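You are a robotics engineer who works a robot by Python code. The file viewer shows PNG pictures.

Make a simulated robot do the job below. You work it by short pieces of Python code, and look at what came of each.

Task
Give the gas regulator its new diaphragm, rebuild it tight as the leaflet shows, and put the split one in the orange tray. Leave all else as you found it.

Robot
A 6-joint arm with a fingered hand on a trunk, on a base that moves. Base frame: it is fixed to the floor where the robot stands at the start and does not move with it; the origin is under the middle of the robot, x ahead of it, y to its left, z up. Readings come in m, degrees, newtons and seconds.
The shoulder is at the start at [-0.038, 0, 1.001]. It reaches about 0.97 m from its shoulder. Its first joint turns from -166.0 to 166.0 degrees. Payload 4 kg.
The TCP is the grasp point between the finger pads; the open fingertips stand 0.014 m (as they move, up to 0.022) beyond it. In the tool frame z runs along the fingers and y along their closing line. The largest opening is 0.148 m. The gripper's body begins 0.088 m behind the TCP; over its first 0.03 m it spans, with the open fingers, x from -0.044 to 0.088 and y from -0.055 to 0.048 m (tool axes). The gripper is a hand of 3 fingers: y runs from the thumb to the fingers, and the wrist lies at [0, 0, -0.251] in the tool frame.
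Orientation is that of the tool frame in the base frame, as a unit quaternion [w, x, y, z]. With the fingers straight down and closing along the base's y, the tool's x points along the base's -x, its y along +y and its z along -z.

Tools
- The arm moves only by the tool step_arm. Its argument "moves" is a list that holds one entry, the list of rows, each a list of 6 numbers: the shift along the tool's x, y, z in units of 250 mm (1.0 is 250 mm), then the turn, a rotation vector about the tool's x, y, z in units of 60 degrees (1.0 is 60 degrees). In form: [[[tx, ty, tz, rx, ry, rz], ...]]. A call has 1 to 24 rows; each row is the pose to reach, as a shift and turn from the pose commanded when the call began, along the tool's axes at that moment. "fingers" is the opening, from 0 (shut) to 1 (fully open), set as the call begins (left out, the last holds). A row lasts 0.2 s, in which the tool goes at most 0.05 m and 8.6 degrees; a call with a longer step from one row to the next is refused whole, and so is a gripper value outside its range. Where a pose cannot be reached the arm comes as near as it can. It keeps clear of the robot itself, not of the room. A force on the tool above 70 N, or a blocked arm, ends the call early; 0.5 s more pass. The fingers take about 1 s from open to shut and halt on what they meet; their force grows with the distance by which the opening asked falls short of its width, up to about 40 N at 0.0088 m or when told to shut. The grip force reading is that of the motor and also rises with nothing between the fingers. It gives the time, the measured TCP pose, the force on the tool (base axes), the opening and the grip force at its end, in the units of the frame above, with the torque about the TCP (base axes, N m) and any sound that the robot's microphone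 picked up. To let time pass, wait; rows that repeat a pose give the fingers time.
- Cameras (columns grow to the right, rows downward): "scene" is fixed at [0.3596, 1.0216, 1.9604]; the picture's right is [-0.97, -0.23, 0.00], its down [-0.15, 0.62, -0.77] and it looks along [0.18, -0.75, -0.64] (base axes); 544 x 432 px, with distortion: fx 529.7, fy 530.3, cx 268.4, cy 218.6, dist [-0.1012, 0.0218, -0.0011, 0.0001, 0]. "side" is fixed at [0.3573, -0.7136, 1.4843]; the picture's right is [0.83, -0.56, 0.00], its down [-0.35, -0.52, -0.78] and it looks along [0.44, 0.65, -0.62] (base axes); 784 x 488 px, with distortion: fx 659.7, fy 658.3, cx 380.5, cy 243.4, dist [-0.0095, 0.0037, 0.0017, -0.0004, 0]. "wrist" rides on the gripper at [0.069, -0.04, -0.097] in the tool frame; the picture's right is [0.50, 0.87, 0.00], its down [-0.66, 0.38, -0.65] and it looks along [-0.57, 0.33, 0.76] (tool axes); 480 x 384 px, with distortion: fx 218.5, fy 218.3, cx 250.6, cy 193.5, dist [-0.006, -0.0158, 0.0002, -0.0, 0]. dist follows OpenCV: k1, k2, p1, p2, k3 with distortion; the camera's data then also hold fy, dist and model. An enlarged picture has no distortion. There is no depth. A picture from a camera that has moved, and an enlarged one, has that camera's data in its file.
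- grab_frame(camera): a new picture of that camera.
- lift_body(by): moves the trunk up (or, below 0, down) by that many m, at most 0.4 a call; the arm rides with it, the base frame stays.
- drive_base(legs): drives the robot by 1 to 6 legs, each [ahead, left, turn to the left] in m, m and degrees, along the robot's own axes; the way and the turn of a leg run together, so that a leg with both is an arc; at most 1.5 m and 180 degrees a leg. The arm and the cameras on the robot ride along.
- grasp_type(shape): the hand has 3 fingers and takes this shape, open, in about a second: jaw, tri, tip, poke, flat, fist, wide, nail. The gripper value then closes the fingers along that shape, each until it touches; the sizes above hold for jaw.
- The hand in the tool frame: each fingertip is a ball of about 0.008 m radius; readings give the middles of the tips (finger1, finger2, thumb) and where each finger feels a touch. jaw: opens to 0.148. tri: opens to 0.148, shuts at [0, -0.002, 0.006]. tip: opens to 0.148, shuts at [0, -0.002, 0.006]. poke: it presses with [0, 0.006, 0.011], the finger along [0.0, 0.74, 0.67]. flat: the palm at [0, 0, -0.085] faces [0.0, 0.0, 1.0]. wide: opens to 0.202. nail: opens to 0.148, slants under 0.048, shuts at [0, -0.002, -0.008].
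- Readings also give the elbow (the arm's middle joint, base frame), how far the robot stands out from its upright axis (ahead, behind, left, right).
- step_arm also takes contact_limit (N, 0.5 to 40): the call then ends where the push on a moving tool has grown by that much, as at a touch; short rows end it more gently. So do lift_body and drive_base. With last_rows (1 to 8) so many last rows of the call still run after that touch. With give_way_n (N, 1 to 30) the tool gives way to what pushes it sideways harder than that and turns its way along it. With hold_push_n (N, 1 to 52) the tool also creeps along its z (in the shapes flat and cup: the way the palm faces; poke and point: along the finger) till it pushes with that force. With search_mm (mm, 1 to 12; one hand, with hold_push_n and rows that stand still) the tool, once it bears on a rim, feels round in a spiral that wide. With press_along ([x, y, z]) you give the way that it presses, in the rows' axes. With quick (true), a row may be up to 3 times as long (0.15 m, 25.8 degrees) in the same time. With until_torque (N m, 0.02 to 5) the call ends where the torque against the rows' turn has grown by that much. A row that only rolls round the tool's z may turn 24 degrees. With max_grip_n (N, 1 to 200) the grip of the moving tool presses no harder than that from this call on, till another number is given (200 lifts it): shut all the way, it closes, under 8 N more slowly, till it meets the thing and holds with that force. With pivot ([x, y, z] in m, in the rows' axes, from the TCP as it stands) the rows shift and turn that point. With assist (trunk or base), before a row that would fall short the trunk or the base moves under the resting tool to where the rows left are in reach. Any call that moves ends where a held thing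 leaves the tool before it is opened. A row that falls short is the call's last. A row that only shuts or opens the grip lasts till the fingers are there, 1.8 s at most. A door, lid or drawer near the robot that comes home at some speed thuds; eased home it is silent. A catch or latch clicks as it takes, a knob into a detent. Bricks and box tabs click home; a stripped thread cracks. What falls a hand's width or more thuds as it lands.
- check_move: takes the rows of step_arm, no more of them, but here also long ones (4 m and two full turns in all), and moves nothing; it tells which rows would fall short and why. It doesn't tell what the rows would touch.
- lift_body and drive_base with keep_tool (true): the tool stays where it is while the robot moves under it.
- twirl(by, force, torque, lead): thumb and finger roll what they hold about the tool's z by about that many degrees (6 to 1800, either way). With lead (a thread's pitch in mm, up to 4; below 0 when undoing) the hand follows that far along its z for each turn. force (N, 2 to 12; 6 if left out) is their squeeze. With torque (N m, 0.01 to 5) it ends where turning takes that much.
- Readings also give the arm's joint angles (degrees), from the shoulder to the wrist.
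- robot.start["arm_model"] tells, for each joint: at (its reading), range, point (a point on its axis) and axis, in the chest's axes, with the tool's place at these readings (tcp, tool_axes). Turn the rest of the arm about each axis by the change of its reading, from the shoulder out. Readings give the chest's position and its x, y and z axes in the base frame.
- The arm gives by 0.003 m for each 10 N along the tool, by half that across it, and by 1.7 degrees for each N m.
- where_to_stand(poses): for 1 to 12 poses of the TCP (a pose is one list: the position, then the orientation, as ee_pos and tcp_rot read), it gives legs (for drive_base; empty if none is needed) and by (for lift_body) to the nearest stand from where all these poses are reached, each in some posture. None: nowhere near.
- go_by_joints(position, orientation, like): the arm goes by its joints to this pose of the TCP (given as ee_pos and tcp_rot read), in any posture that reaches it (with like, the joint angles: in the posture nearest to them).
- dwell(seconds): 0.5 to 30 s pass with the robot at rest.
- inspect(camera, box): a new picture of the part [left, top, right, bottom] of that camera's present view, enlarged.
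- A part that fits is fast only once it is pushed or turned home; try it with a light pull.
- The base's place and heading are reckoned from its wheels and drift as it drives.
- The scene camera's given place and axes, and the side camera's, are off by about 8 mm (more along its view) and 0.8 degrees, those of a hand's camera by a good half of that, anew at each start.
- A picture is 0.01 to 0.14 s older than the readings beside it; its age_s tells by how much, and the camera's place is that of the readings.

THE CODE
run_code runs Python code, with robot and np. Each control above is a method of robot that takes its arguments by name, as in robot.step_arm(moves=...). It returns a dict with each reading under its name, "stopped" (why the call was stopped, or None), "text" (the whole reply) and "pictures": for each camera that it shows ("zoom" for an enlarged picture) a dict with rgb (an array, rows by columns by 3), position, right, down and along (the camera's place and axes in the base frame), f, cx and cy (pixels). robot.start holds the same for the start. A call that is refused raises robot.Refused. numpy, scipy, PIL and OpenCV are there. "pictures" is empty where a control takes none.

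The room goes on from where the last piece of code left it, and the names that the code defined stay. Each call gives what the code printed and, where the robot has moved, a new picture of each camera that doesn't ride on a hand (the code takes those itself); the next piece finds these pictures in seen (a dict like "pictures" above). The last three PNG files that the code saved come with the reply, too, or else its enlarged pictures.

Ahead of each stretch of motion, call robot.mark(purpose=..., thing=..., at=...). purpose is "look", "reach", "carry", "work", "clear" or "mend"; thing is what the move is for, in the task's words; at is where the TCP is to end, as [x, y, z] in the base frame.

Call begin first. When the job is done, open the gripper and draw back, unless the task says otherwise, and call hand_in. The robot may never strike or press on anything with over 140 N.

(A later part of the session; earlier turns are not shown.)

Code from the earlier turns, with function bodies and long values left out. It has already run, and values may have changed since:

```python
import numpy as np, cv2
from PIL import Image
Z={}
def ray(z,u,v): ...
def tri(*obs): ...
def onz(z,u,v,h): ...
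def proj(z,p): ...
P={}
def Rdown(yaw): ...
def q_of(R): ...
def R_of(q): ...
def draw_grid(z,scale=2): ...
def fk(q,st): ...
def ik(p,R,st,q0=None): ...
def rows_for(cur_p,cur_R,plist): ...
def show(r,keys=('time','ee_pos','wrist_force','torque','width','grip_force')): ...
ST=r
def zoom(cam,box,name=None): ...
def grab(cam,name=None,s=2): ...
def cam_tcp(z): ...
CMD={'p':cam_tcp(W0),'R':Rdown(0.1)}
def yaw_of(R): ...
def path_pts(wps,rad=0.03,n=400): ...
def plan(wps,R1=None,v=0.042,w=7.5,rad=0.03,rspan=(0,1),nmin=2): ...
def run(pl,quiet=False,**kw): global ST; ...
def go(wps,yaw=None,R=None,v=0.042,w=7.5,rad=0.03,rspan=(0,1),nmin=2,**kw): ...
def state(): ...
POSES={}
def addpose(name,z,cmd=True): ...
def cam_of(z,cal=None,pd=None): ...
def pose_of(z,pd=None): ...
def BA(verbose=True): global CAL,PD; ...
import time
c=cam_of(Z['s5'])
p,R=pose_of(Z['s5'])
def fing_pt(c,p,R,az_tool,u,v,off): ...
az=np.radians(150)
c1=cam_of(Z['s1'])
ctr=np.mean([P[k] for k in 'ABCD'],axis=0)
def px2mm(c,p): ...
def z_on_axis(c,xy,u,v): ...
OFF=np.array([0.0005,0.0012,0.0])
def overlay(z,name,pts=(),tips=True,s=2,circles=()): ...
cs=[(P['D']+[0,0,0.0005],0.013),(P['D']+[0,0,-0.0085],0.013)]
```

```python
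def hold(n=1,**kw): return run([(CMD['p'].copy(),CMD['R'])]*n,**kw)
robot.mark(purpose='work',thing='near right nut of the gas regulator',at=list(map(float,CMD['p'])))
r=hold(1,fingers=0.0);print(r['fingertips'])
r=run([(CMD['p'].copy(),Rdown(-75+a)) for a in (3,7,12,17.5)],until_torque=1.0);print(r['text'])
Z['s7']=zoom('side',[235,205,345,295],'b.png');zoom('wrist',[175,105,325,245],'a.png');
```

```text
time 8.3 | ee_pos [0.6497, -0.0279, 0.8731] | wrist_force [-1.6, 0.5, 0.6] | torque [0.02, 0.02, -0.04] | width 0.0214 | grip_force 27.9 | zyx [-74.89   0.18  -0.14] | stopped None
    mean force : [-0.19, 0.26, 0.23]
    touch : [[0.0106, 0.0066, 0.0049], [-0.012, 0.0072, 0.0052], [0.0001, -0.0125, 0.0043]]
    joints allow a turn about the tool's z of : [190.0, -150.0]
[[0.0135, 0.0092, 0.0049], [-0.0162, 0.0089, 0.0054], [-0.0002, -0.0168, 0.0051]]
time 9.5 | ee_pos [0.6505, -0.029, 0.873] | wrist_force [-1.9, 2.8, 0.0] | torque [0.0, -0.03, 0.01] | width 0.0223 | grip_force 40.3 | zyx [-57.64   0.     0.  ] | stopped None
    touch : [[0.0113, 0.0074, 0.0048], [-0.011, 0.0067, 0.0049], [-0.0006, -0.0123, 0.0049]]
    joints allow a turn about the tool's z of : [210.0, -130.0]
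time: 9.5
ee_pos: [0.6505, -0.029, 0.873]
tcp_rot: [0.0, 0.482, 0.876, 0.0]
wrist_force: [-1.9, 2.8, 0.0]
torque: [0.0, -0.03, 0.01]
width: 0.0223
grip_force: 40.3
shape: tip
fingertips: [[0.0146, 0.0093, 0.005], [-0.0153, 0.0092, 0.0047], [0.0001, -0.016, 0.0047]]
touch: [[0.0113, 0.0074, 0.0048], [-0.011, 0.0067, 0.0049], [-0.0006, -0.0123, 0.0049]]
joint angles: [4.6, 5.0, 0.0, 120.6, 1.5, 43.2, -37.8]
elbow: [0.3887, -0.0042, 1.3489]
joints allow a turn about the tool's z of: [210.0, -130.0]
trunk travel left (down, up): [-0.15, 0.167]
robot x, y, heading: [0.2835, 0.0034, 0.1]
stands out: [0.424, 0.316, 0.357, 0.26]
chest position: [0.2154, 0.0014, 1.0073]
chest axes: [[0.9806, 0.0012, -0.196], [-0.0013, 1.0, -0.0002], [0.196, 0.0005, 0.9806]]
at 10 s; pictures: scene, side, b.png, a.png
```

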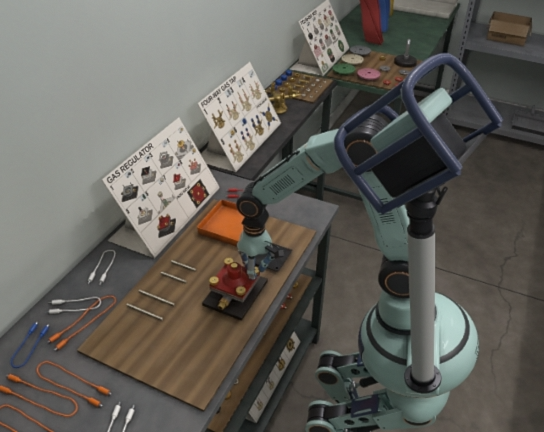

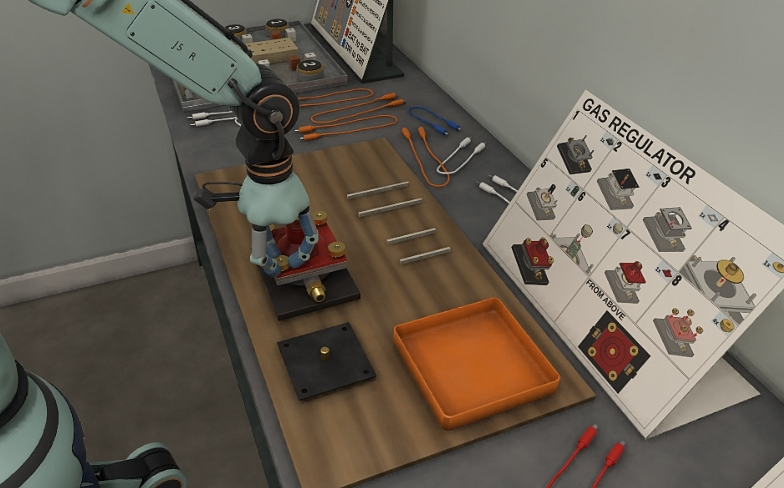

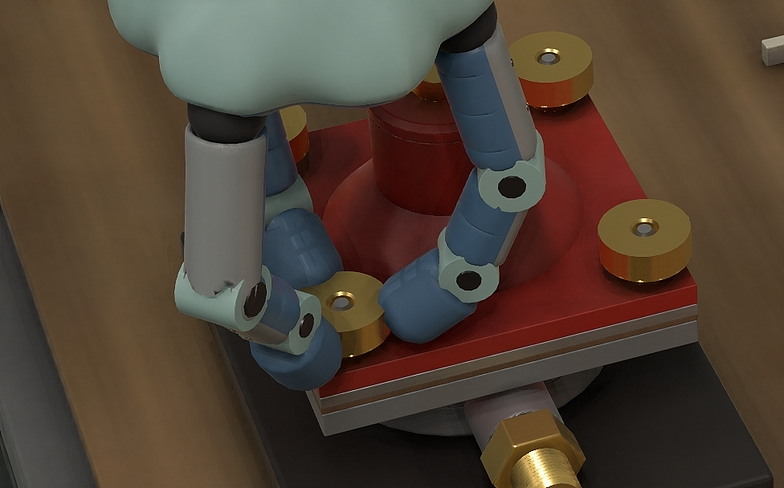

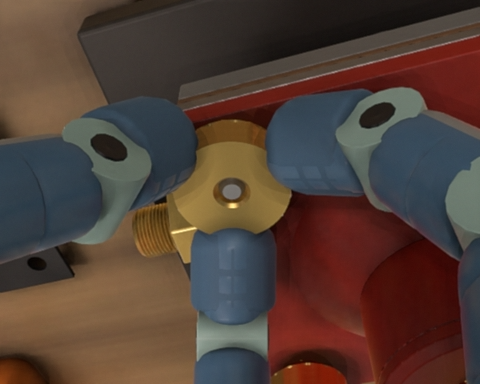

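```python
r=robot.twirl(by=-24,lead=-1.0,force=6);ST=r;print(r['text'])
state();zoom('side',[235,205,345,295],'b.png');zoom('wrist',[175,105,325,245],'a.png');
```

```text
time: 15.0
ee_pos: [0.6503, -0.028, 0.8735]
tcp_rot: [0.0, 0.291, 0.957, 0.001]
wrist_force: [1.2, 0.0, -0.6]
mean force: [-0.28, -0.02, -0.07]
torque: [0.02, 0.02, 0.01]
width: 0.0321
grip_force: 0.1
shape: tip
fingertips: [[0.0204, 0.0123, 0.0055], [-0.0216, 0.0116, 0.0062], [-0.001, -0.0246, 0.0053]]
joint angles: [4.5, 4.9, 0.0, 120.5, 1.4, 43.4, -61.6]
elbow: [0.3887, -0.0042, 1.3489]
trunk travel left (down, up): [-0.15, 0.167]
robot x, y, heading: [0.2835, 0.0034, 0.1]
stands out: [0.432, 0.316, 0.356, 0.26]
chest position: [0.2155, 0.0011, 1.0073]
chest axes: [[0.9806, 0.0012, -0.196], [-0.0013, 1.0, 0.0], [0.196, 0.0002, 0.9806]]
fingers rolled: -24.0
strokes: 1
cmd [ 0.6494 -0.0295  0.8745] cam [ 0.6501 -0.0285  0.8759] ee [ 0.6503 -0.028   0.8735] fk [ 0.6493 -0.0273  0.8745] yaw cmd -57.50
at 15 s; pictures: scene, side, b.png, a.png
```

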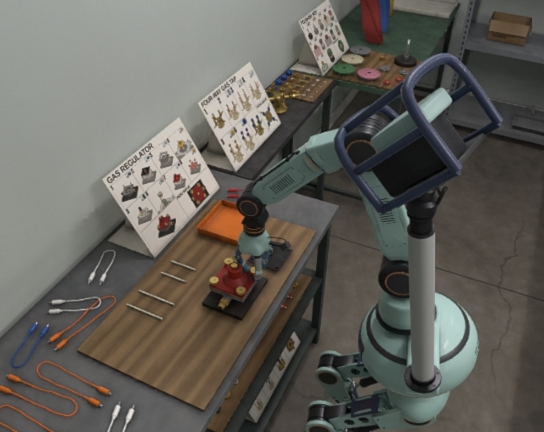

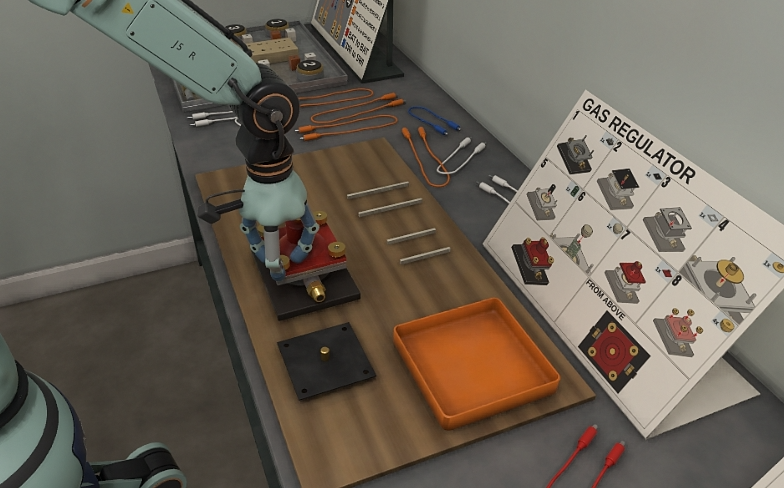

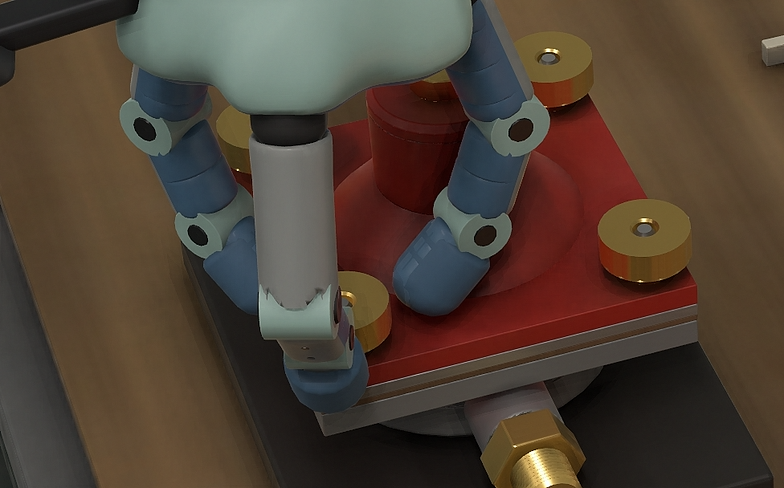

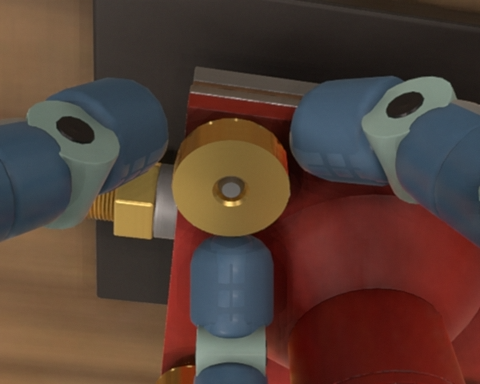

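```python
CMD['R']=Rdown(-33.5);CMD['p']=CMD['p']+[0,0,0.0001]
def roll(y1,dz=0.0,n=3,**kw):
    y0=yaw_of(CMD['R']);d=(y1-y0+180)%360-180;p=CMD['p'].copy()
    fr={1:[1],2:[.5,1],3:[.3,.7,1],4:[.18,.5,.82,1]}[n]
    return run([(p+[0,0,dz*f],Rdown(y0+d*f)) for f in fr],**kw)
OPEN_N=0.235
def brief(r): return 't %.1f z %.4f F %s Tz %.2f w %.4f g %.1f %s %s'%(r['time'],r['ee_pos'][2],r.get('mean force',r['wrist_force']),r['torque'][2],r['width'],r['grip_force'],r['stopped'] or '',r.get('sound',r.get('sounds','')))
gap=-57.5;NB=[255,240,310,285]
pics=[]
for i in range(4):
    r=roll(gap-27,fingers=OPEN_N,quiet=True);print('back ',brief(r))
    pics.append(zoom('side',NB))
    r=hold(1,fingers=0.0,max_grip_n=12,quiet=True);print('grip ',brief(r))
    r=roll(gap+27,dz=0.0003,quiet=True);print('turn ',brief(r))
print(r['text'])
Image.fromarray(np.vstack([np.hstack([p['rgb'][:,150:650] for p in pics[:2]]),np.hstack([p['rgb'][:,150:650] for p in pics[2:]])])).save('a.png')
zoom('wrist',[175,105,325,245],'b.png');
```

```text
back  t 16.1 z 0.8740 F [-0.5, 0.0, 0.0] Tz 0.01 w 0.0353 g 0.1  
grip  t 17.3 z 0.8736 F [-0.16, -0.27, 0.17] Tz 0.00 w 0.0220 g 12.1  
turn  t 18.4 z 0.8737 F [-0.2, -0.2, -0.1] Tz -0.05 w 0.0219 g 11.9  
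back  t 19.4 z 0.8724 F [-0.2, 1.1, -0.3] Tz 0.01 w 0.0352 g 0.0  
grip  t 20.6 z 0.8720 F [0.11, 0.06, 0.15] Tz -0.06 w 0.0228 g 8.2  
turn  t 22.3 z 0.8740 F [0.8, -0.2, -1.9] Tz -0.03 w 0.0232 g 9.0  
back  t 23.8 z 0.8744 F [0.4, -0.3, 0.2] Tz 0.00 w 0.0348 g 0.0  
grip  t 25.0 z 0.8737 F [0.19, 0.01, 0.24] Tz -0.02 w 0.0213 g 12.1  
turn  t 26.0 z 0.8739 F [-0.1, 1.7, 0.7] Tz -0.03 w 0.0211 g 12.2  
back  t 27.1 z 0.8754 F [-0.7, 0.2, -1.4] Tz -0.01 w 0.0359 g 0.1  
grip  t 28.6 z 0.8748 F [0.0, 0.09, 0.31] Tz 0.02 w 0.0228 g 9.7  
turn  t 29.6 z 0.8749 F [1.1, -0.6, -0.7] Tz -0.05 w 0.0230 g 11.9  
time: 29.6
ee_pos: [0.6505, -0.0282, 0.8749]
tcp_rot: [0.001, 0.263, 0.965, 0.002]
wrist_force: [1.1, -0.6, -0.7]
torque: [-0.02, -0.02, -0.05]
width: 0.023
grip_force: 11.9
shape: tip
fingertips: [[0.0165, 0.0089, 0.0048], [-0.0165, 0.0087, 0.0051], [0.0, -0.0173, 0.0043]]
touch: [[0.0107, 0.0068, 0.0046], [-0.0121, 0.0063, 0.0055], [-0.0008, -0.0126, 0.0046]]
joint angles: [4.6, 4.6, 0.0, 120.7, 1.6, 43.1, -65.1]
elbow: [0.3843, -0.0055, 1.3516]
joints allow a turn about the tool's z of: [230.0, -100.0]
trunk travel left (down, up): [-0.15, 0.167]
robot x, y, heading: [0.2835, 0.0034, 0.1]
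stands out: [0.427, 0.316, 0.356, 0.26]
chest position: [0.2154, 0.0012, 1.0063]
chest axes: [[0.9806, 0.0012, -0.1961], [-0.0013, 1.0, 0.0], [0.1961, 0.0002, 0.9806]]
at 30 s; pictures: scene, side, a.png, b.png
```

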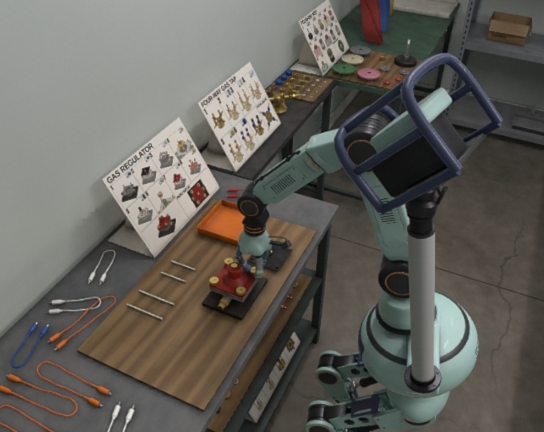

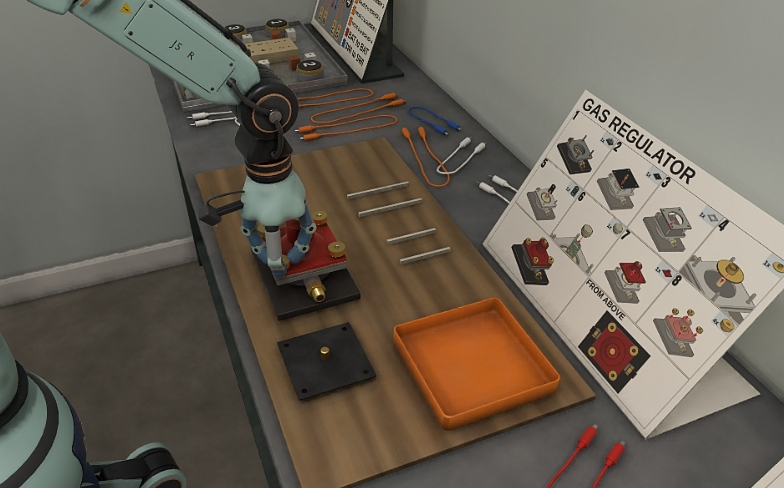

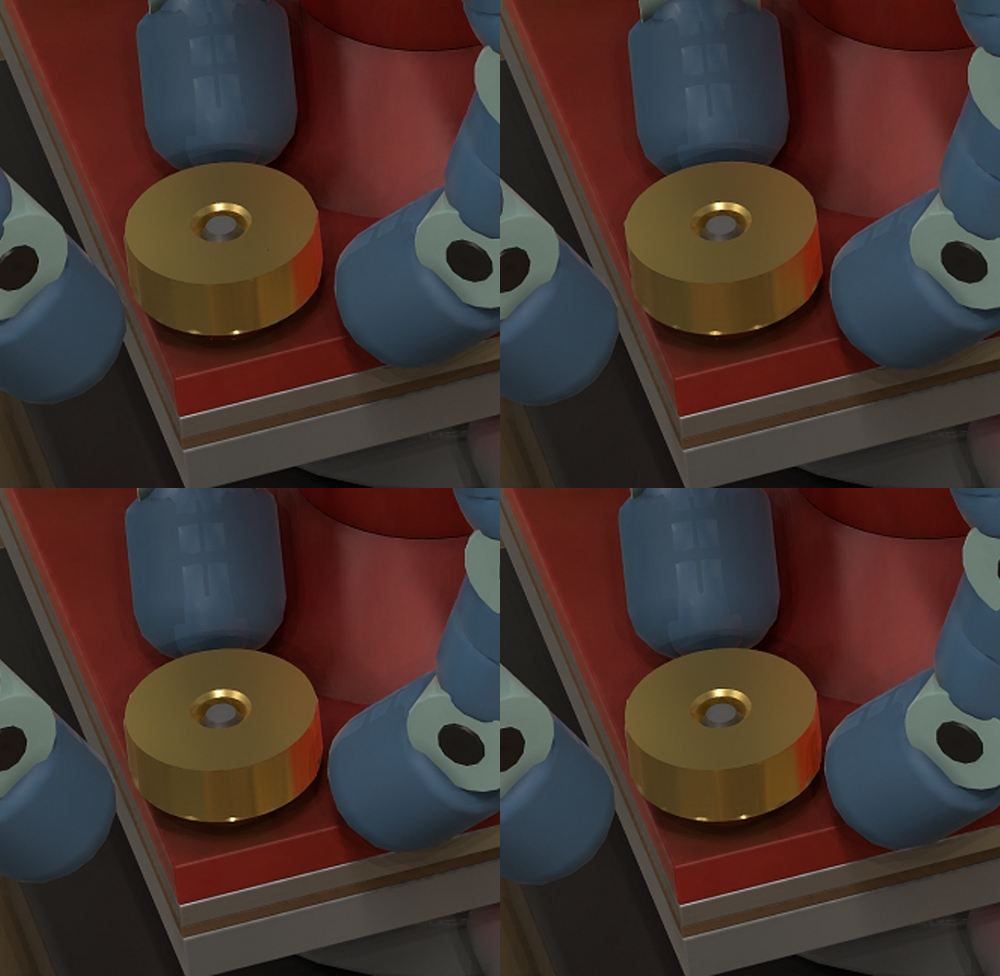

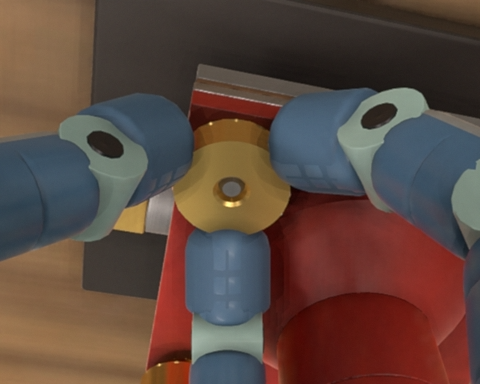

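```python
def gray(z): return cv2.cvtColor(z['rgb'],cv2.COLOR_RGB2GRAY).astype(np.float32)
def nut_top_edge(z,u0,v0):
    im=z['rgb'].astype(float);col=im[:,u0-25:u0+25].mean(1);s=col[:,0]-col[:,2]
    seg=s[v0-12:v0+12];g=np.diff(seg);g=np.clip(g,0,None)**2
    return v0-12+0.5+(g*np.arange(len(g))).sum()/g.sum()
c=cam_of(pics[0]);k=(proj(c,P['D']+[0,0,0.001])-proj(c,P['D']))[1];print('px per mm',k)
print([round(nut_top_edge(p,150+221,162),2) for p in pics])
def shift(a,b,box):
    x0,y0,x1,y1=box;A=gray(a)[y0:y1,x0:x1];B=gray(b)[y0-15:y1+15,x0-15:x1+15]
    m=cv2.matchTemplate(B,A,cv2.TM_CCOEFF_NORMED);j,i=np.unravel_index(m.argmax(),m.shape)
    f=lambda l,c,r:0.5*(l-r)/(l-2*c+r)
    return round(i-15+f(*m[j,i-1:i+2]),2),round(j-15+f(*m[j-1:j+2,i]),2),round(float(m.max()),3)
for p in pics: print(shift(pics[0],p,(335,195,410,222)),shift(pics[0],p,(310,370,420,450)))
state();
```

```text
px per mm -5.70430595171473
[np.float64(162.35), np.float64(161.64), np.float64(160.84), np.float64(160.14)]
(np.float64(0.0), np.float64(0.0), 1.0) (np.float64(0.01), np.float64(0.0), 1.0)
(np.float64(-0.16), np.float64(-0.75), 0.98) (np.float64(-0.05), np.float64(-0.01), 0.997)
(np.float64(0.01), np.float64(-1.44), 0.971) (np.float64(-0.03), np.float64(-0.01), 0.998)
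(np.float64(-0.14), np.float64(-2.04), 0.975) (np.float64(0.02), np.float64(0.01), 0.998)
cmd [ 0.6494 -0.0295  0.8758] cam [ 0.6497 -0.029   0.8747] ee [ 0.6505 -0.0282  0.8749] fk [ 0.6495 -0.0274  0.8746] yaw cmd -30.50
at 30 s; pictures: none, as the robot has not moved
```

```python
REF={'D':pics[0]}
def track(ref,z,box,guess=0,rng=10):
    x0,y0,x1,y1=box;g=int(round(guess));A=gray(ref)[y0:y1,x0:x1];B=gray(z)[y0+g-rng:y1+g+rng,x0-14:x1+14]
    m=cv2.matchTemplate(B,A,cv2.TM_CCOEFF_NORMED);j,i=np.unravel_index(m.argmax(),m.shape)
    f=lambda l,c,r:0.5*(l-r)/(l-2*c+r)
    dj=f(*m[j-1:j+2,i]) if 0<j<m.shape[0]-1 else 0
    return float(j-rng+g+dj),float(i-14),round(float(m.max()),2)
def stroke_back(y,z,xy,op=OPEN_N):
    y0=yaw_of(CMD['R']);d=(y-y0+180)%360-180;p0=CMD['p'].copy();p1=np.r_[xy[:2],z]
    return run([(p0+(p1-p0)*g,Rdown(y0+d*f)) for f,g in((0.02,0.05),(0.3,0.4),(0.72,0.8),(1,1))],fingers=op,quiet=True)
def stroke_turn(y,dz,grip=12,**kw):
    y0=yaw_of(CMD['R']);d=(y-y0+180)%360-180;p0=CMD['p'].copy()
    return run([(p0+[0,0,dz*g],Rdown(y0+d*f)) for f,g in((0.015,0),(0.04,0),(0.33,0.2),(0.74,0.6),(1,1))],fingers=0.0,max_grip_n=grip,quiet=True,**kw)
xyD=CMD['p'][:2].copy();rise=0.0005;gs=-3;t=time.time()
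for i in range(8):
    r=stroke_back(gap-27,0.8745+rise,xyD);z=zoom('side',NB)
    gs,dx,m=track(REF['D'],z,(335,195,410,214),gs);rise=-gs/5.7/1000
    fs=shift(REF['D'],z,(560,200,650,330))
    r2=stroke_turn(gap+27,0.001)
    print('rise %.2f'%(rise*1000),dx,m,'finger',fs,r['ee_pos'],'|',brief(r2))
print(time.time()-t)
Image.fromarray(z['rgb']).save('a.png');zoom('wrist',[175,105,325,245],'b.png');
```

```text
rise 0.54 0.0 0.99 finger (np.float64(-10.22), np.float64(1.1), 0.994) [0.6502, -0.0296, 0.8754] | t 32.9 z 0.8756 F [0.9, -1.1, -2.0] Tz -0.06 w 0.0224 g 12.2  
rise 0.67 -1.0 0.98 finger (np.float64(-8.7), np.float64(-0.84), 0.991) [0.6499, -0.0287, 0.8758] | t 36.3 z 0.8737 F [1.0, -3.2, -0.7] Tz -0.05 w 0.0226 g 11.7  
rise 0.77 -1.0 0.97 finger (np.float64(-9.81), np.float64(1.26), 0.99) [0.6482, -0.0283, 0.8736] | t 39.1 z 0.8736 F [2.8, -0.5, -3.0] Tz -0.03 w 0.0225 g 11.9  
rise 0.91 -1.0 0.98 finger (np.float64(-11.57), np.float64(-3.74), 0.985) [0.6488, -0.0274, 0.8746] | t 42.1 z 0.8749 F [0.4, 0.2, 0.0] Tz -0.03 w 0.0192 g 11.7  
rise 1.06 -1.0 0.99 finger (np.float64(-10.79), np.float64(-8.92), 0.994) [0.6481, -0.0271, 0.8742] | t 45.5 z 0.8755 F [0.7, -0.9, 0.1] Tz -0.01 w 0.0190 g 8.5  
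rise 1.21 -1.0 0.98 finger (np.float64(-10.79), np.float64(-4.04), 0.993) [0.6483, -0.028, 0.876] | t 48.1 z 0.8755 F [-0.8, -1.3, -3.8] Tz 0.00 w 0.0215 g 11.7  
rise 1.36 -1.0 0.98 finger (np.float64(-9.3), np.float64(-1.57), 0.989) [0.649, -0.0272, 0.8751] | t 51.3 z 0.8763 F [1.7, -2.9, 1.1] Tz -0.04 w 0.0201 g 11.8  
rise 1.45 -1.0 0.97 finger (np.float64(-11.19), np.float64(-2.95), 0.991) [0.6483, -0.0278, 0.8743] | t 53.9 z 0.8751 F [0.8, -0.4, -2.3] Tz -0.04 w 0.0199 g 11.4  
84.2375853061676
at 54 s; pictures: scene, side, a.png, b.png
```

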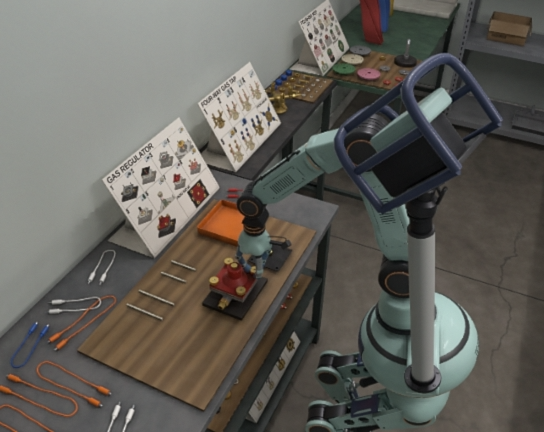

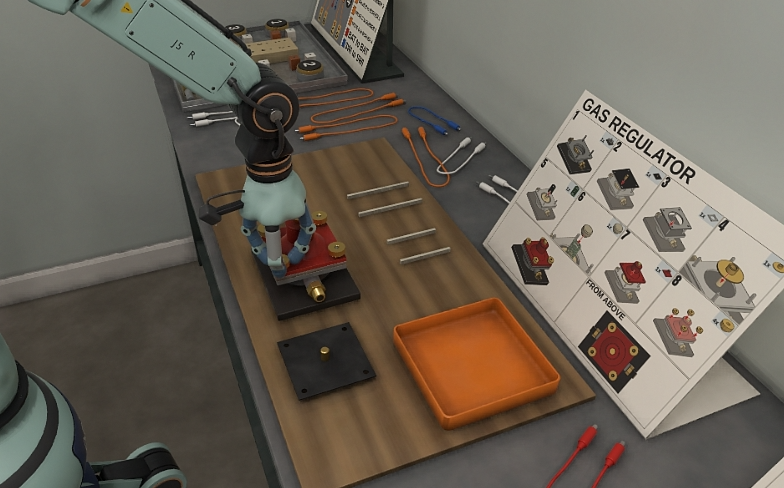

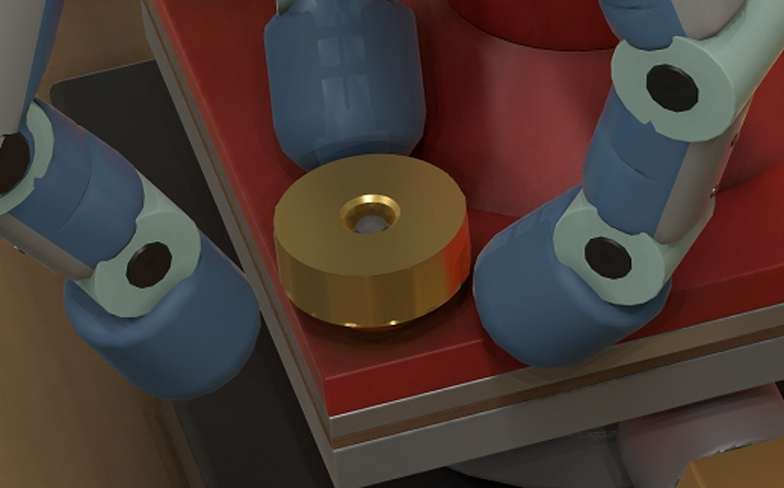

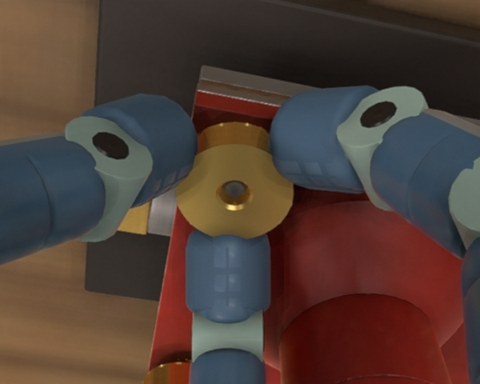

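```python
t=time.time();E0=zoom('side',NB,'a.png');print(time.time()-t)
t=time.time();zoom('scene',[235,245,275,280],'b.png');print(time.time()-t)
t=time.time();zoom('wrist',[225,155,275,200],'c.png');print(time.time()-t);state();
```

```text
1.9971950054168701
1.301905870437622
1.1466116905212402
cmd [ 0.6494 -0.0295  0.8769] cam [ 0.6505 -0.029   0.876 ] ee [ 0.6493 -0.0292  0.8751] fk [ 0.6492 -0.0278  0.8748] yaw cmd -30.50
at 54 s; pictures: a.png, b.png, c.png
```

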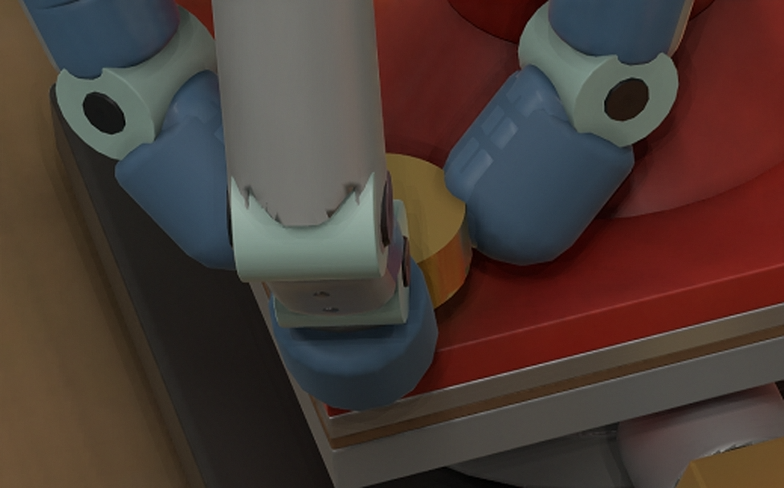

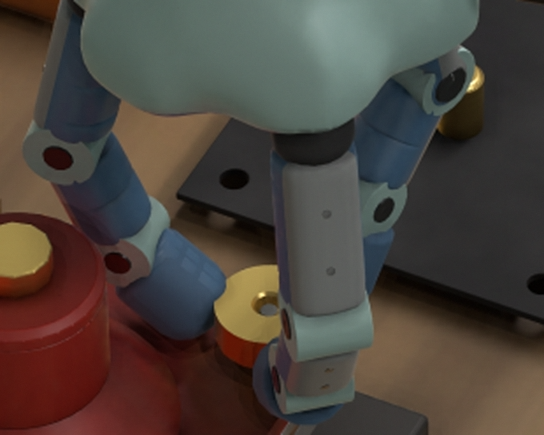

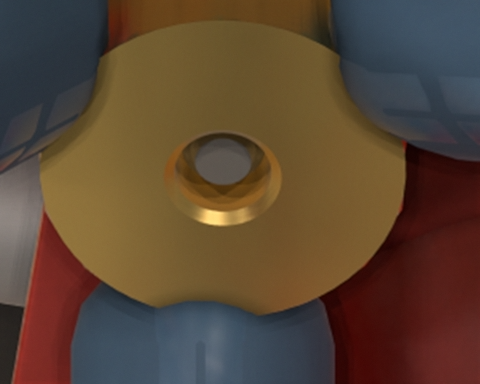

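```python
def edge_v(z,u0,u1,v0,v1):
    im=z['rgb'].astype(float)[v0:v1,u0:u1].mean(1);s=im[:,1]-im[:,2];th=22
    for j in range(1,len(s)-4):
        if s[j-1]<=th<s[j] and s[j+3]>th: return v0+j-1+(th-s[j-1])/(s[j]-s[j-1])
    return np.nan
v0=edge_v(REF['D'],398,412,40,230);print(v0,edge_v(z,398,412,40,230),edge_v(E0,398,412,40,230))
def riseD(z): return (v0-edge_v(z,398,412,40,230))/5.8/1000+0.0001
rise=riseD(E0);print(rise)
HIST=[]
def undo_D(n):
    global rise
    for i in range(n):
        r=stroke_back(gap-28,0.8750+rise,xyD)
        r2=stroke_turn(gap+28,0.0015)
        z=zoom('side',NB);new=riseD(z);HIST.append(r['ee_pos'])
        print('rise %.2f'%(new*1000),r['ee_pos'],'|',brief(r2))
        d=new-rise;rise=new
        if r['stopped'] or r2['stopped'] or not(0.00002<d<0.0004): print('STOP',d);break
    Image.fromarray(z['rgb']).save('a.png')
t=time.time();undo_D(14);print(time.time()-t)
```

```text
164.38181818181818 156.11206896551724 154.6315789473684
0.001781075730077546
rise 1.73 [0.6482, -0.0275, 0.8746] | t 56.6 z 0.8773 F [1.7, -1.6, -0.4] Tz -0.01 w 0.0194 g 8.5  
STOP -5.5151269536415134e-05
10.982658624649048
at 57 s; pictures: scene, side, a.png
```

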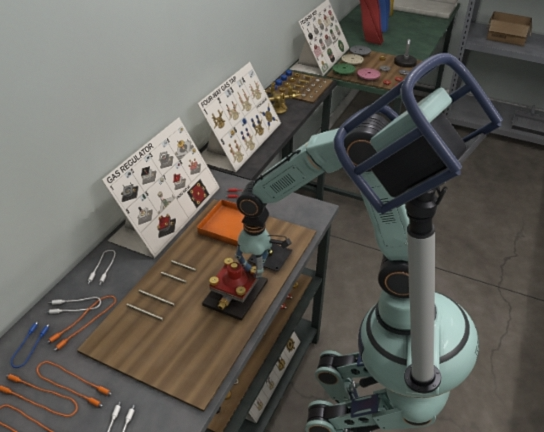

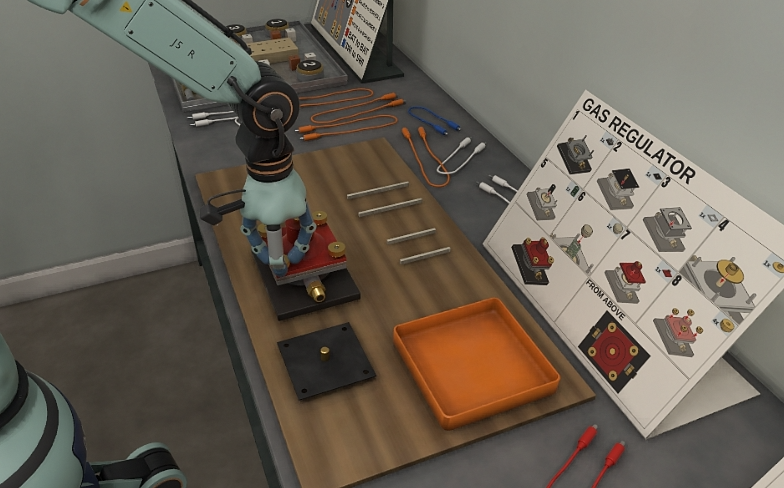

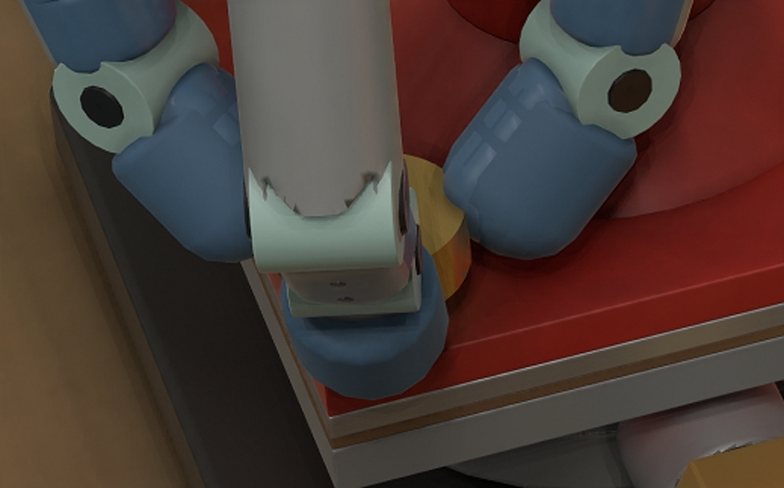

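```python
print(ST['fingertips'],ST['touch']);state()
z=zoom('side',NB)
v0=edge_v(REF['D'],414,424,40,230)
def riseD(z): return (v0-edge_v(z,414,424,40,230))/5.8/1000+0.0001
print(riseD(E0),riseD(z));rise=riseD(z)
zoom('wrist',[175,105,325,245],'b.png');
```

```text
[[0.0172, 0.0095, 0.0058], [-0.0173, 0.008, 0.0056], [-0.0001, -0.0158, 0.006]] [[0.0117, 0.0074, 0.0062], [-0.0109, 0.0054, 0.0058], [-0.0002, -0.0109, 0.0051]]
cmd [ 0.6494 -0.0295  0.8783] cam [ 0.6495 -0.03    0.8762] ee [ 0.6504 -0.0298  0.8773] fk [ 0.6495 -0.0293  0.8766] yaw cmd -29.50
0.0017358581670974937 0.0018649400408021067
at 57 s; pictures: b.png
```

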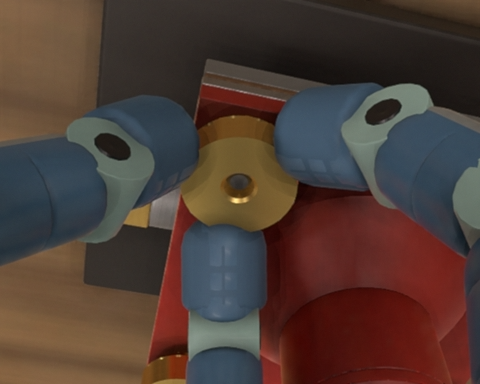

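```python
HIST=[];HIST2=[]
def undo_D(n):
    global rise
    for i in range(n):
        r=stroke_back(gap-27.5,0.8740+rise,xyD)
        r2=stroke_turn(gap+27.5,0.0012)
        z=zoom('side',NB);new=riseD(z);HIST.append(np.array(r['ee_pos'])-[0,0,rise]);HIST2.append(np.array(r2['ee_pos'])-[0,0,rise])
        print('rise %.2f'%(new*1000),r['ee_pos'],'|',brief(r2))
        d=new-rise;rise=new
        if r['stopped'] or r2['stopped'] or not(0.00002<d<0.0004): print('STOP',d);break
    Image.fromarray(z['rgb']).save('a.png');print(np.mean(HIST[-n:],axis=0),np.mean(HIST2[-n:],axis=0))
t=time.time();undo_D(14);print(time.time()-t)
```

```text
rise 2.03 [0.6487, -0.0295, 0.8759] | t 59.5 z 0.8752 F [2.7, -0.1, 0.1] Tz -0.06 w 0.0211 g 10.6  
rise 2.16 [0.6472, -0.0287, 0.8742] | t 62.1 z 0.8758 F [1.1, -1.2, -0.3] Tz -0.03 w 0.0190 g 11.9  
rise 2.31 [0.6489, -0.0284, 0.8754] | t 64.8 z 0.8746 F [1.9, -1.1, -3.6] Tz -0.03 w 0.0213 g 12.1  
rise 2.39 [0.648, -0.0282, 0.8763] | t 67.5 z 0.8764 F [2.6, -2.1, -0.6] Tz -0.03 w 0.0209 g 11.8  
rise 2.47 [0.6486, -0.0288, 0.8761] | t 70.2 z 0.8769 F [0.1, -1.5, -2.2] Tz -0.06 w 0.0217 g 11.8  
rise 2.61 [0.6486, -0.028, 0.8749] | t 72.9 z 0.8765 F [1.1, -2.6, -2.2] Tz -0.03 w 0.0212 g 12.0  
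rise 2.75 [0.6486, -0.0293, 0.875] | t 75.6 z 0.8752 F [0.6, -1.5, 0.2] Tz -0.02 w 0.0204 g 8.2  
rise 2.90 [0.6488, -0.0287, 0.8755] | t 78.4 z 0.8762 F [0.7, -2.7, -2.7] Tz -0.03 w 0.0215 g 12.0  
rise 2.98 [0.6488, -0.0285, 0.8763] | t 81.4 z 0.8763 F [1.0, -2.9, -1.2] Tz -0.01 w 0.0224 g 12.5  
rise 3.12 [0.6476, -0.0284, 0.876] | t 84.1 z 0.8770 F [1.3, -3.1, -0.2] Tz -0.08 w 0.0212 g 12.1  
rise 3.25 [0.648, -0.0284, 0.8765] | t 86.7 z 0.8740 F [-0.3, -3.1, 0.5] Tz -0.01 w 0.0220 g 12.3  
rise 3.36 [0.6493, -0.0282, 0.8747] | t 89.4 z 0.8764 F [0.7, -1.5, -3.0] Tz -0.01 w 0.0205 g 11.6  
rise 3.50 [0.6496, -0.0279, 0.8755] | t 92.0 z 0.8783 F [1.1, -1.3, -0.5] Tz -0.01 w 0.0194 g 12.2  
rise 3.66 [0.649, -0.0293, 0.877] | t 94.8 z 0.8757 F [3.2, -0.2, -0.7] Tz -0.05 w 0.0228 g 11.5  
[ 0.6485 -0.0286  0.873 ] [ 0.6488 -0.0286  0.8733]
136.08410620689392
at 95 s; pictures: scene, side, a.png
```

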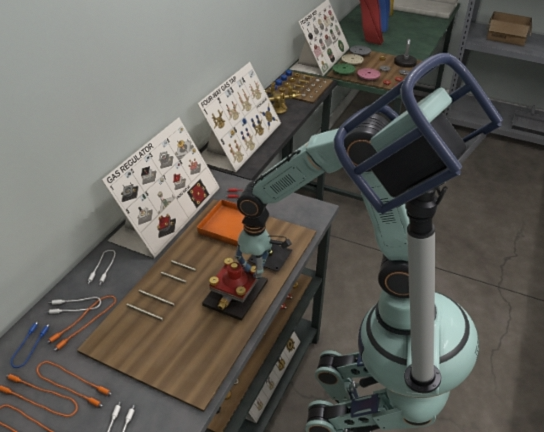

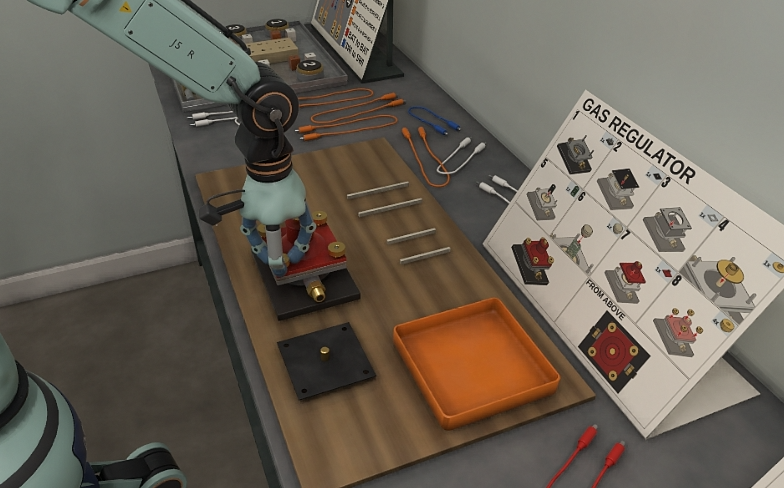

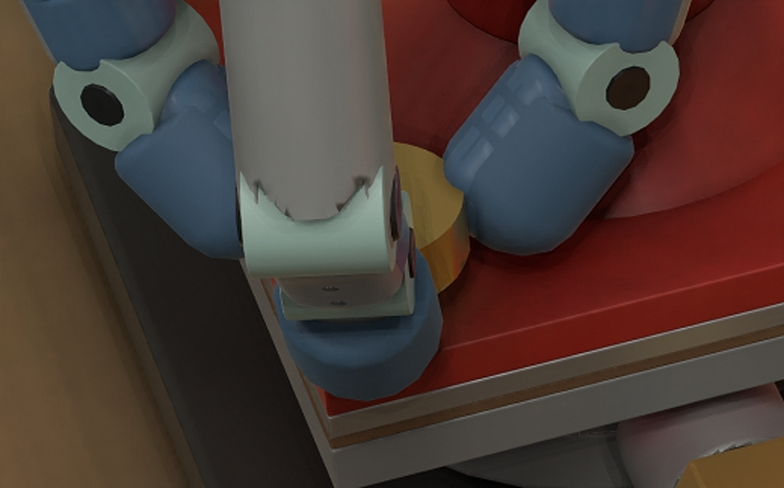

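```python
xyD=xyD+[0.0012,-0.0002]
t=time.time();undo_D(22);print(time.time()-t)
```

```text
rise 3.81 [0.6507, -0.0306, 0.8754] | t 97.5 z 0.8769 F [0.9, -2.3, 0.1] Tz -0.03 w 0.0208 g 11.8  
rise 3.96 [0.6497, -0.0285, 0.8766] | t 101.0 z 0.8775 F [0.5, -0.3, -3.2] Tz 0.01 w 0.0221 g 12.4  
rise 4.01 [0.6494, -0.0289, 0.8773] | t 104.8 z 0.8766 F [2.2, 0.8, -0.1] Tz -0.01 w 0.0214 g 8.0  
rise 4.10 [0.6511, -0.0285, 0.8763] | t 107.7 z 0.8761 F [1.7, 0.6, 0.2] Tz -0.01 w 0.0218 g 8.2  
rise 4.19 [0.6507, -0.0285, 0.8769] | t 110.4 z 0.8770 F [2.7, 1.4, -1.8] Tz -0.02 w 0.0210 g 12.2  
rise 4.35 [0.6502, -0.0284, 0.8766] | t 113.2 z 0.8773 F [0.8, -0.4, 0.5] Tz -0.02 w 0.0218 g 8.9  
rise 4.48 [0.6487, -0.0274, 0.8777] | t 116.4 z 0.8769 F [1.0, -0.1, -1.0] Tz 0.01 w 0.0230 g 8.3  
rise 4.60 [0.6505, -0.0275, 0.8788] | t 119.6 z 0.8777 F [1.2, 0.3, -1.6] Tz -0.04 w 0.0242 g 10.3  
rise 4.75 [0.6494, -0.0283, 0.8767] | t 122.4 z 0.8782 F [2.7, -1.0, -1.3] Tz -0.01 w 0.0228 g 8.2  
rise 4.83 [0.6506, -0.0287, 0.8781] | t 125.3 z 0.8781 F [2.1, 0.5, -2.8] Tz 0.01 w 0.0222 g 11.9  
rise 7.23 [0.6491, -0.0287, 0.8773] | t 128.4 z 0.8790 F [-0.2, -0.1, -0.1] Tz 0.03 w 0.0220 g 11.8  
STOP 0.002401369008321423
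[ 0.6493 -0.0285  0.8729] [ 0.6496 -0.0284  0.8733]
101.37037682533264
at 128 s; pictures: scene, side, a.png
```

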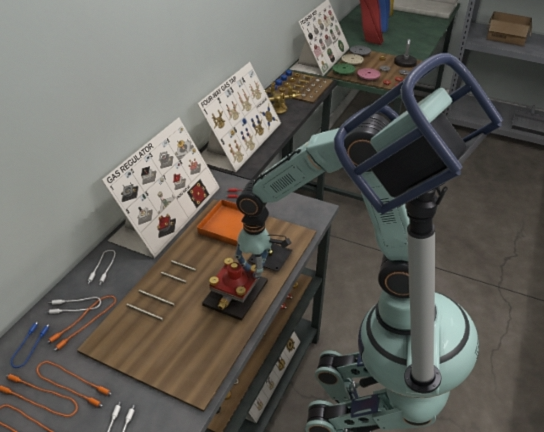

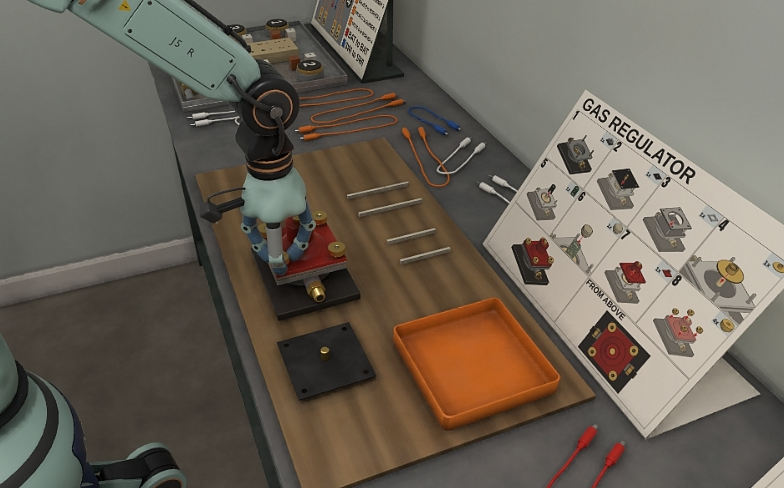

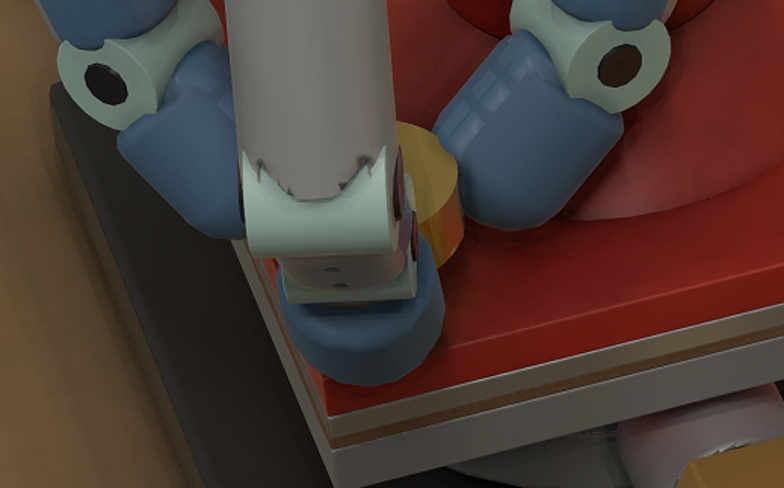

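```python
TH=np.radians(-12.05);EX=np.array([np.cos(TH),np.sin(TH),0]);EY=np.array([-np.sin(TH),np.cos(TH),0])
def B2(x,y,z): return np.array([ctr[0],ctr[1],0])+x*EX+y*EY+[0,0,z]
OFF=np.array([-0.001,0.001,-0.001])
def mark(pu,th,at): robot.mark(purpose=pu,thing=th,at=[round(float(a),4) for a in at])
SPOT={'D':B2(-0.065,0.165,0),'B':B2(0.0,0.165,0),'A':B2(-0.065,0.23,0),'C':B2(0.0,0.23,0)}
tg=SPOT['D']+[0,0,0.8085]
mark('carry','near right nut of the gas regulator',tg)
p=CMD['p'].copy()
r=go([p+[0,0,0.05],B2(-0.075,0.05,0.935),SPOT['D']+[0,0,0.92]-OFF,SPOT['D']+[0,0,0.818]-OFF],yaw=-75,v=0.03,rad=0.03,rspan=(0.2,0.9))
zoom('wrist',[175,105,325,245],'a.png');zoom('side',[215,140,325,225],'b.png');zoom('scene',[185,305,245,355],'c.png');state();
```

```text
time 131.8 | ee_pos [0.6732, 0.1802, 0.8172] | wrist_force [-0.3, -0.4, -1.0] | torque [0.03, 0.02, 0.02] | width 0.0227 | grip_force 11.8 | zyx [-74.89  -0.11   0.23] | stopped None
    touch : [[0.0112, 0.0066, 0.0054], [-0.0099, 0.0052, 0.0043], [0.0001, -0.0131, 0.0055]]
    joints allow a turn about the tool's z of : [160.0, -180.0]
cmd [0.6728 0.1787 0.819 ] cam [0.6725 0.1773 0.8176] ee [0.6732 0.1802 0.8172] fk [0.6728 0.1789 0.816 ] yaw cmd -75.00
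at 132 s; pictures: scene, side, a.png, b.png, c.png
```

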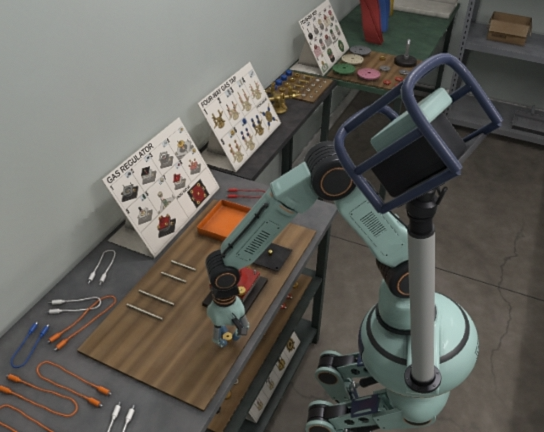

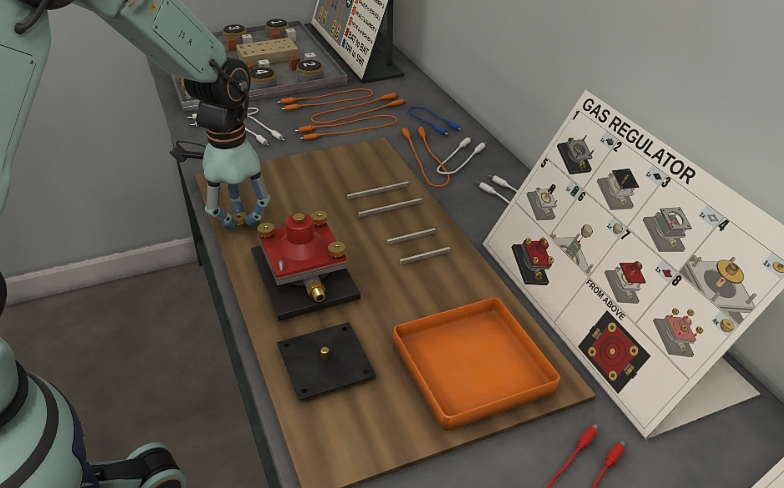

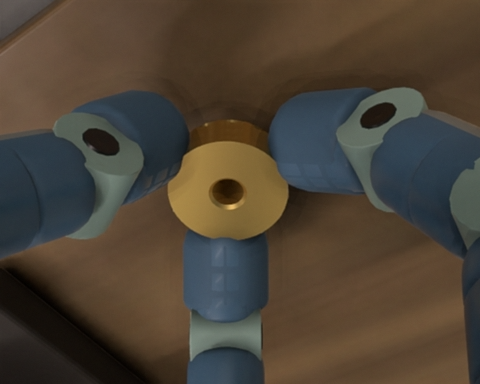

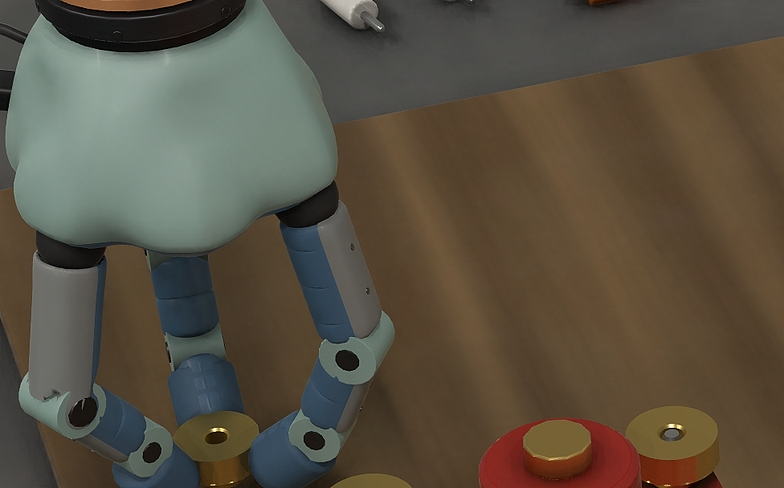

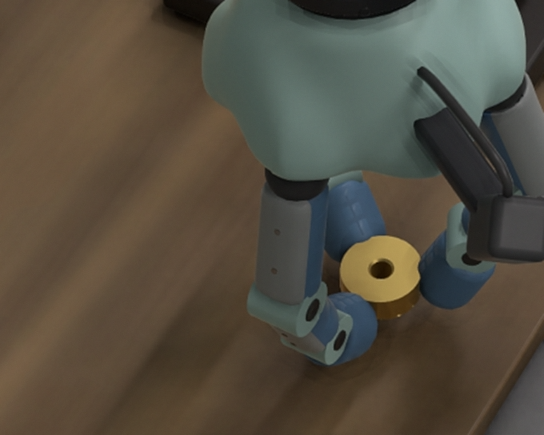

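```python
def measured():
    z=grab('wrist');return (cam_tcp(z)+np.array(ST['ee_pos'])+fk(ST['joint angles'],ST)[0]+[0,-0.0005,0])/3
def touch(dz,lim=3.0,step=0.003,**kw):
    p=CMD['p'].copy();n=max(2,int(np.ceil(abs(dz)/step)))
    r=run([(p+[0,0,dz*(i+1)/n],CMD['R']) for i in range(n)],contact_limit=lim,**kw)
    if r['stopped']:
        m=measured();CMD['p']=np.r_[CMD['p'][:2],m[2]-OFF[2]];print('   measured',m)
    return r
r=touch(-0.016);print(r['text'])
zoom('side',[255,240,310,285],'a.png');zoom('scene',[235,245,275,280],'b.png');zoom('side',[205,190,275,240],'c.png');
```

```text
time 133.6 | ee_pos [0.6727, 0.1793, 0.8059] | wrist_force [0.8, -0.2, 1.1] | torque [0.01, 0.01, -0.02] | width 0.0226 | grip_force 12.0 | zyx [-74.89  -0.11   0.23] | stopped stopped in row 6: the force on the tool changed by as much as was asked; the commanded pose now lies on the row's line, as far along as the tool got
    touch : [[0.0107, 0.0075, 0.0053], [-0.0106, 0.0064, 0.0049], [0.0004, -0.0123, 0.0046]]
    joints allow a turn about the tool's z of : [160.0, -180.0]
    stopped in row 6 : the force on the tool changed by as much as was asked; the commanded pose now lies on the row's line, as far along as the tool got
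   measured [0.6726 0.1789 0.806 ]
time: 133.6
ee_pos: [0.6727, 0.1793, 0.8059]
tcp_rot: [0.002, 0.608, 0.794, 0.001]
wrist_force: [0.8, -0.2, 1.1]
torque: [0.01, 0.01, -0.02]
width: 0.0226
grip_force: 12.0
shape: tip
fingertips: [[0.0165, 0.0094, 0.0052], [-0.015, 0.0081, 0.0057], [-0.0001, -0.0187, 0.006]]
touch: [[0.0107, 0.0075, 0.0053], [-0.0106, 0.0064, 0.0049], [0.0004, -0.0123, 0.0046]]
joint angles: [-23.7, 19.7, 0.0, 112.0, -7.5, 38.0, 14.0]
elbow: [0.4572, 0.067, 1.3032]
joints allow a turn about the tool's z of: [160.0, -180.0]
trunk travel left (down, up): [-0.15, 0.167]
robot x, y, heading: [0.2837, -0.0001, -0.1]
stands out: [0.449, 0.316, 0.356, 0.26]
chest position: [0.2153, 0.0009, 1.0062]
chest axes: [[0.9806, 0.0012, -0.196], [-0.0013, 1.0, 0.0], [0.196, 0.0002, 0.9806]]
stopped in row 6: the force on the tool changed by as much as was asked; the commanded pose now lies on the row's line, as far along as the tool got
at 134 s; pictures: scene, side, a.png, b.png, c.png
```

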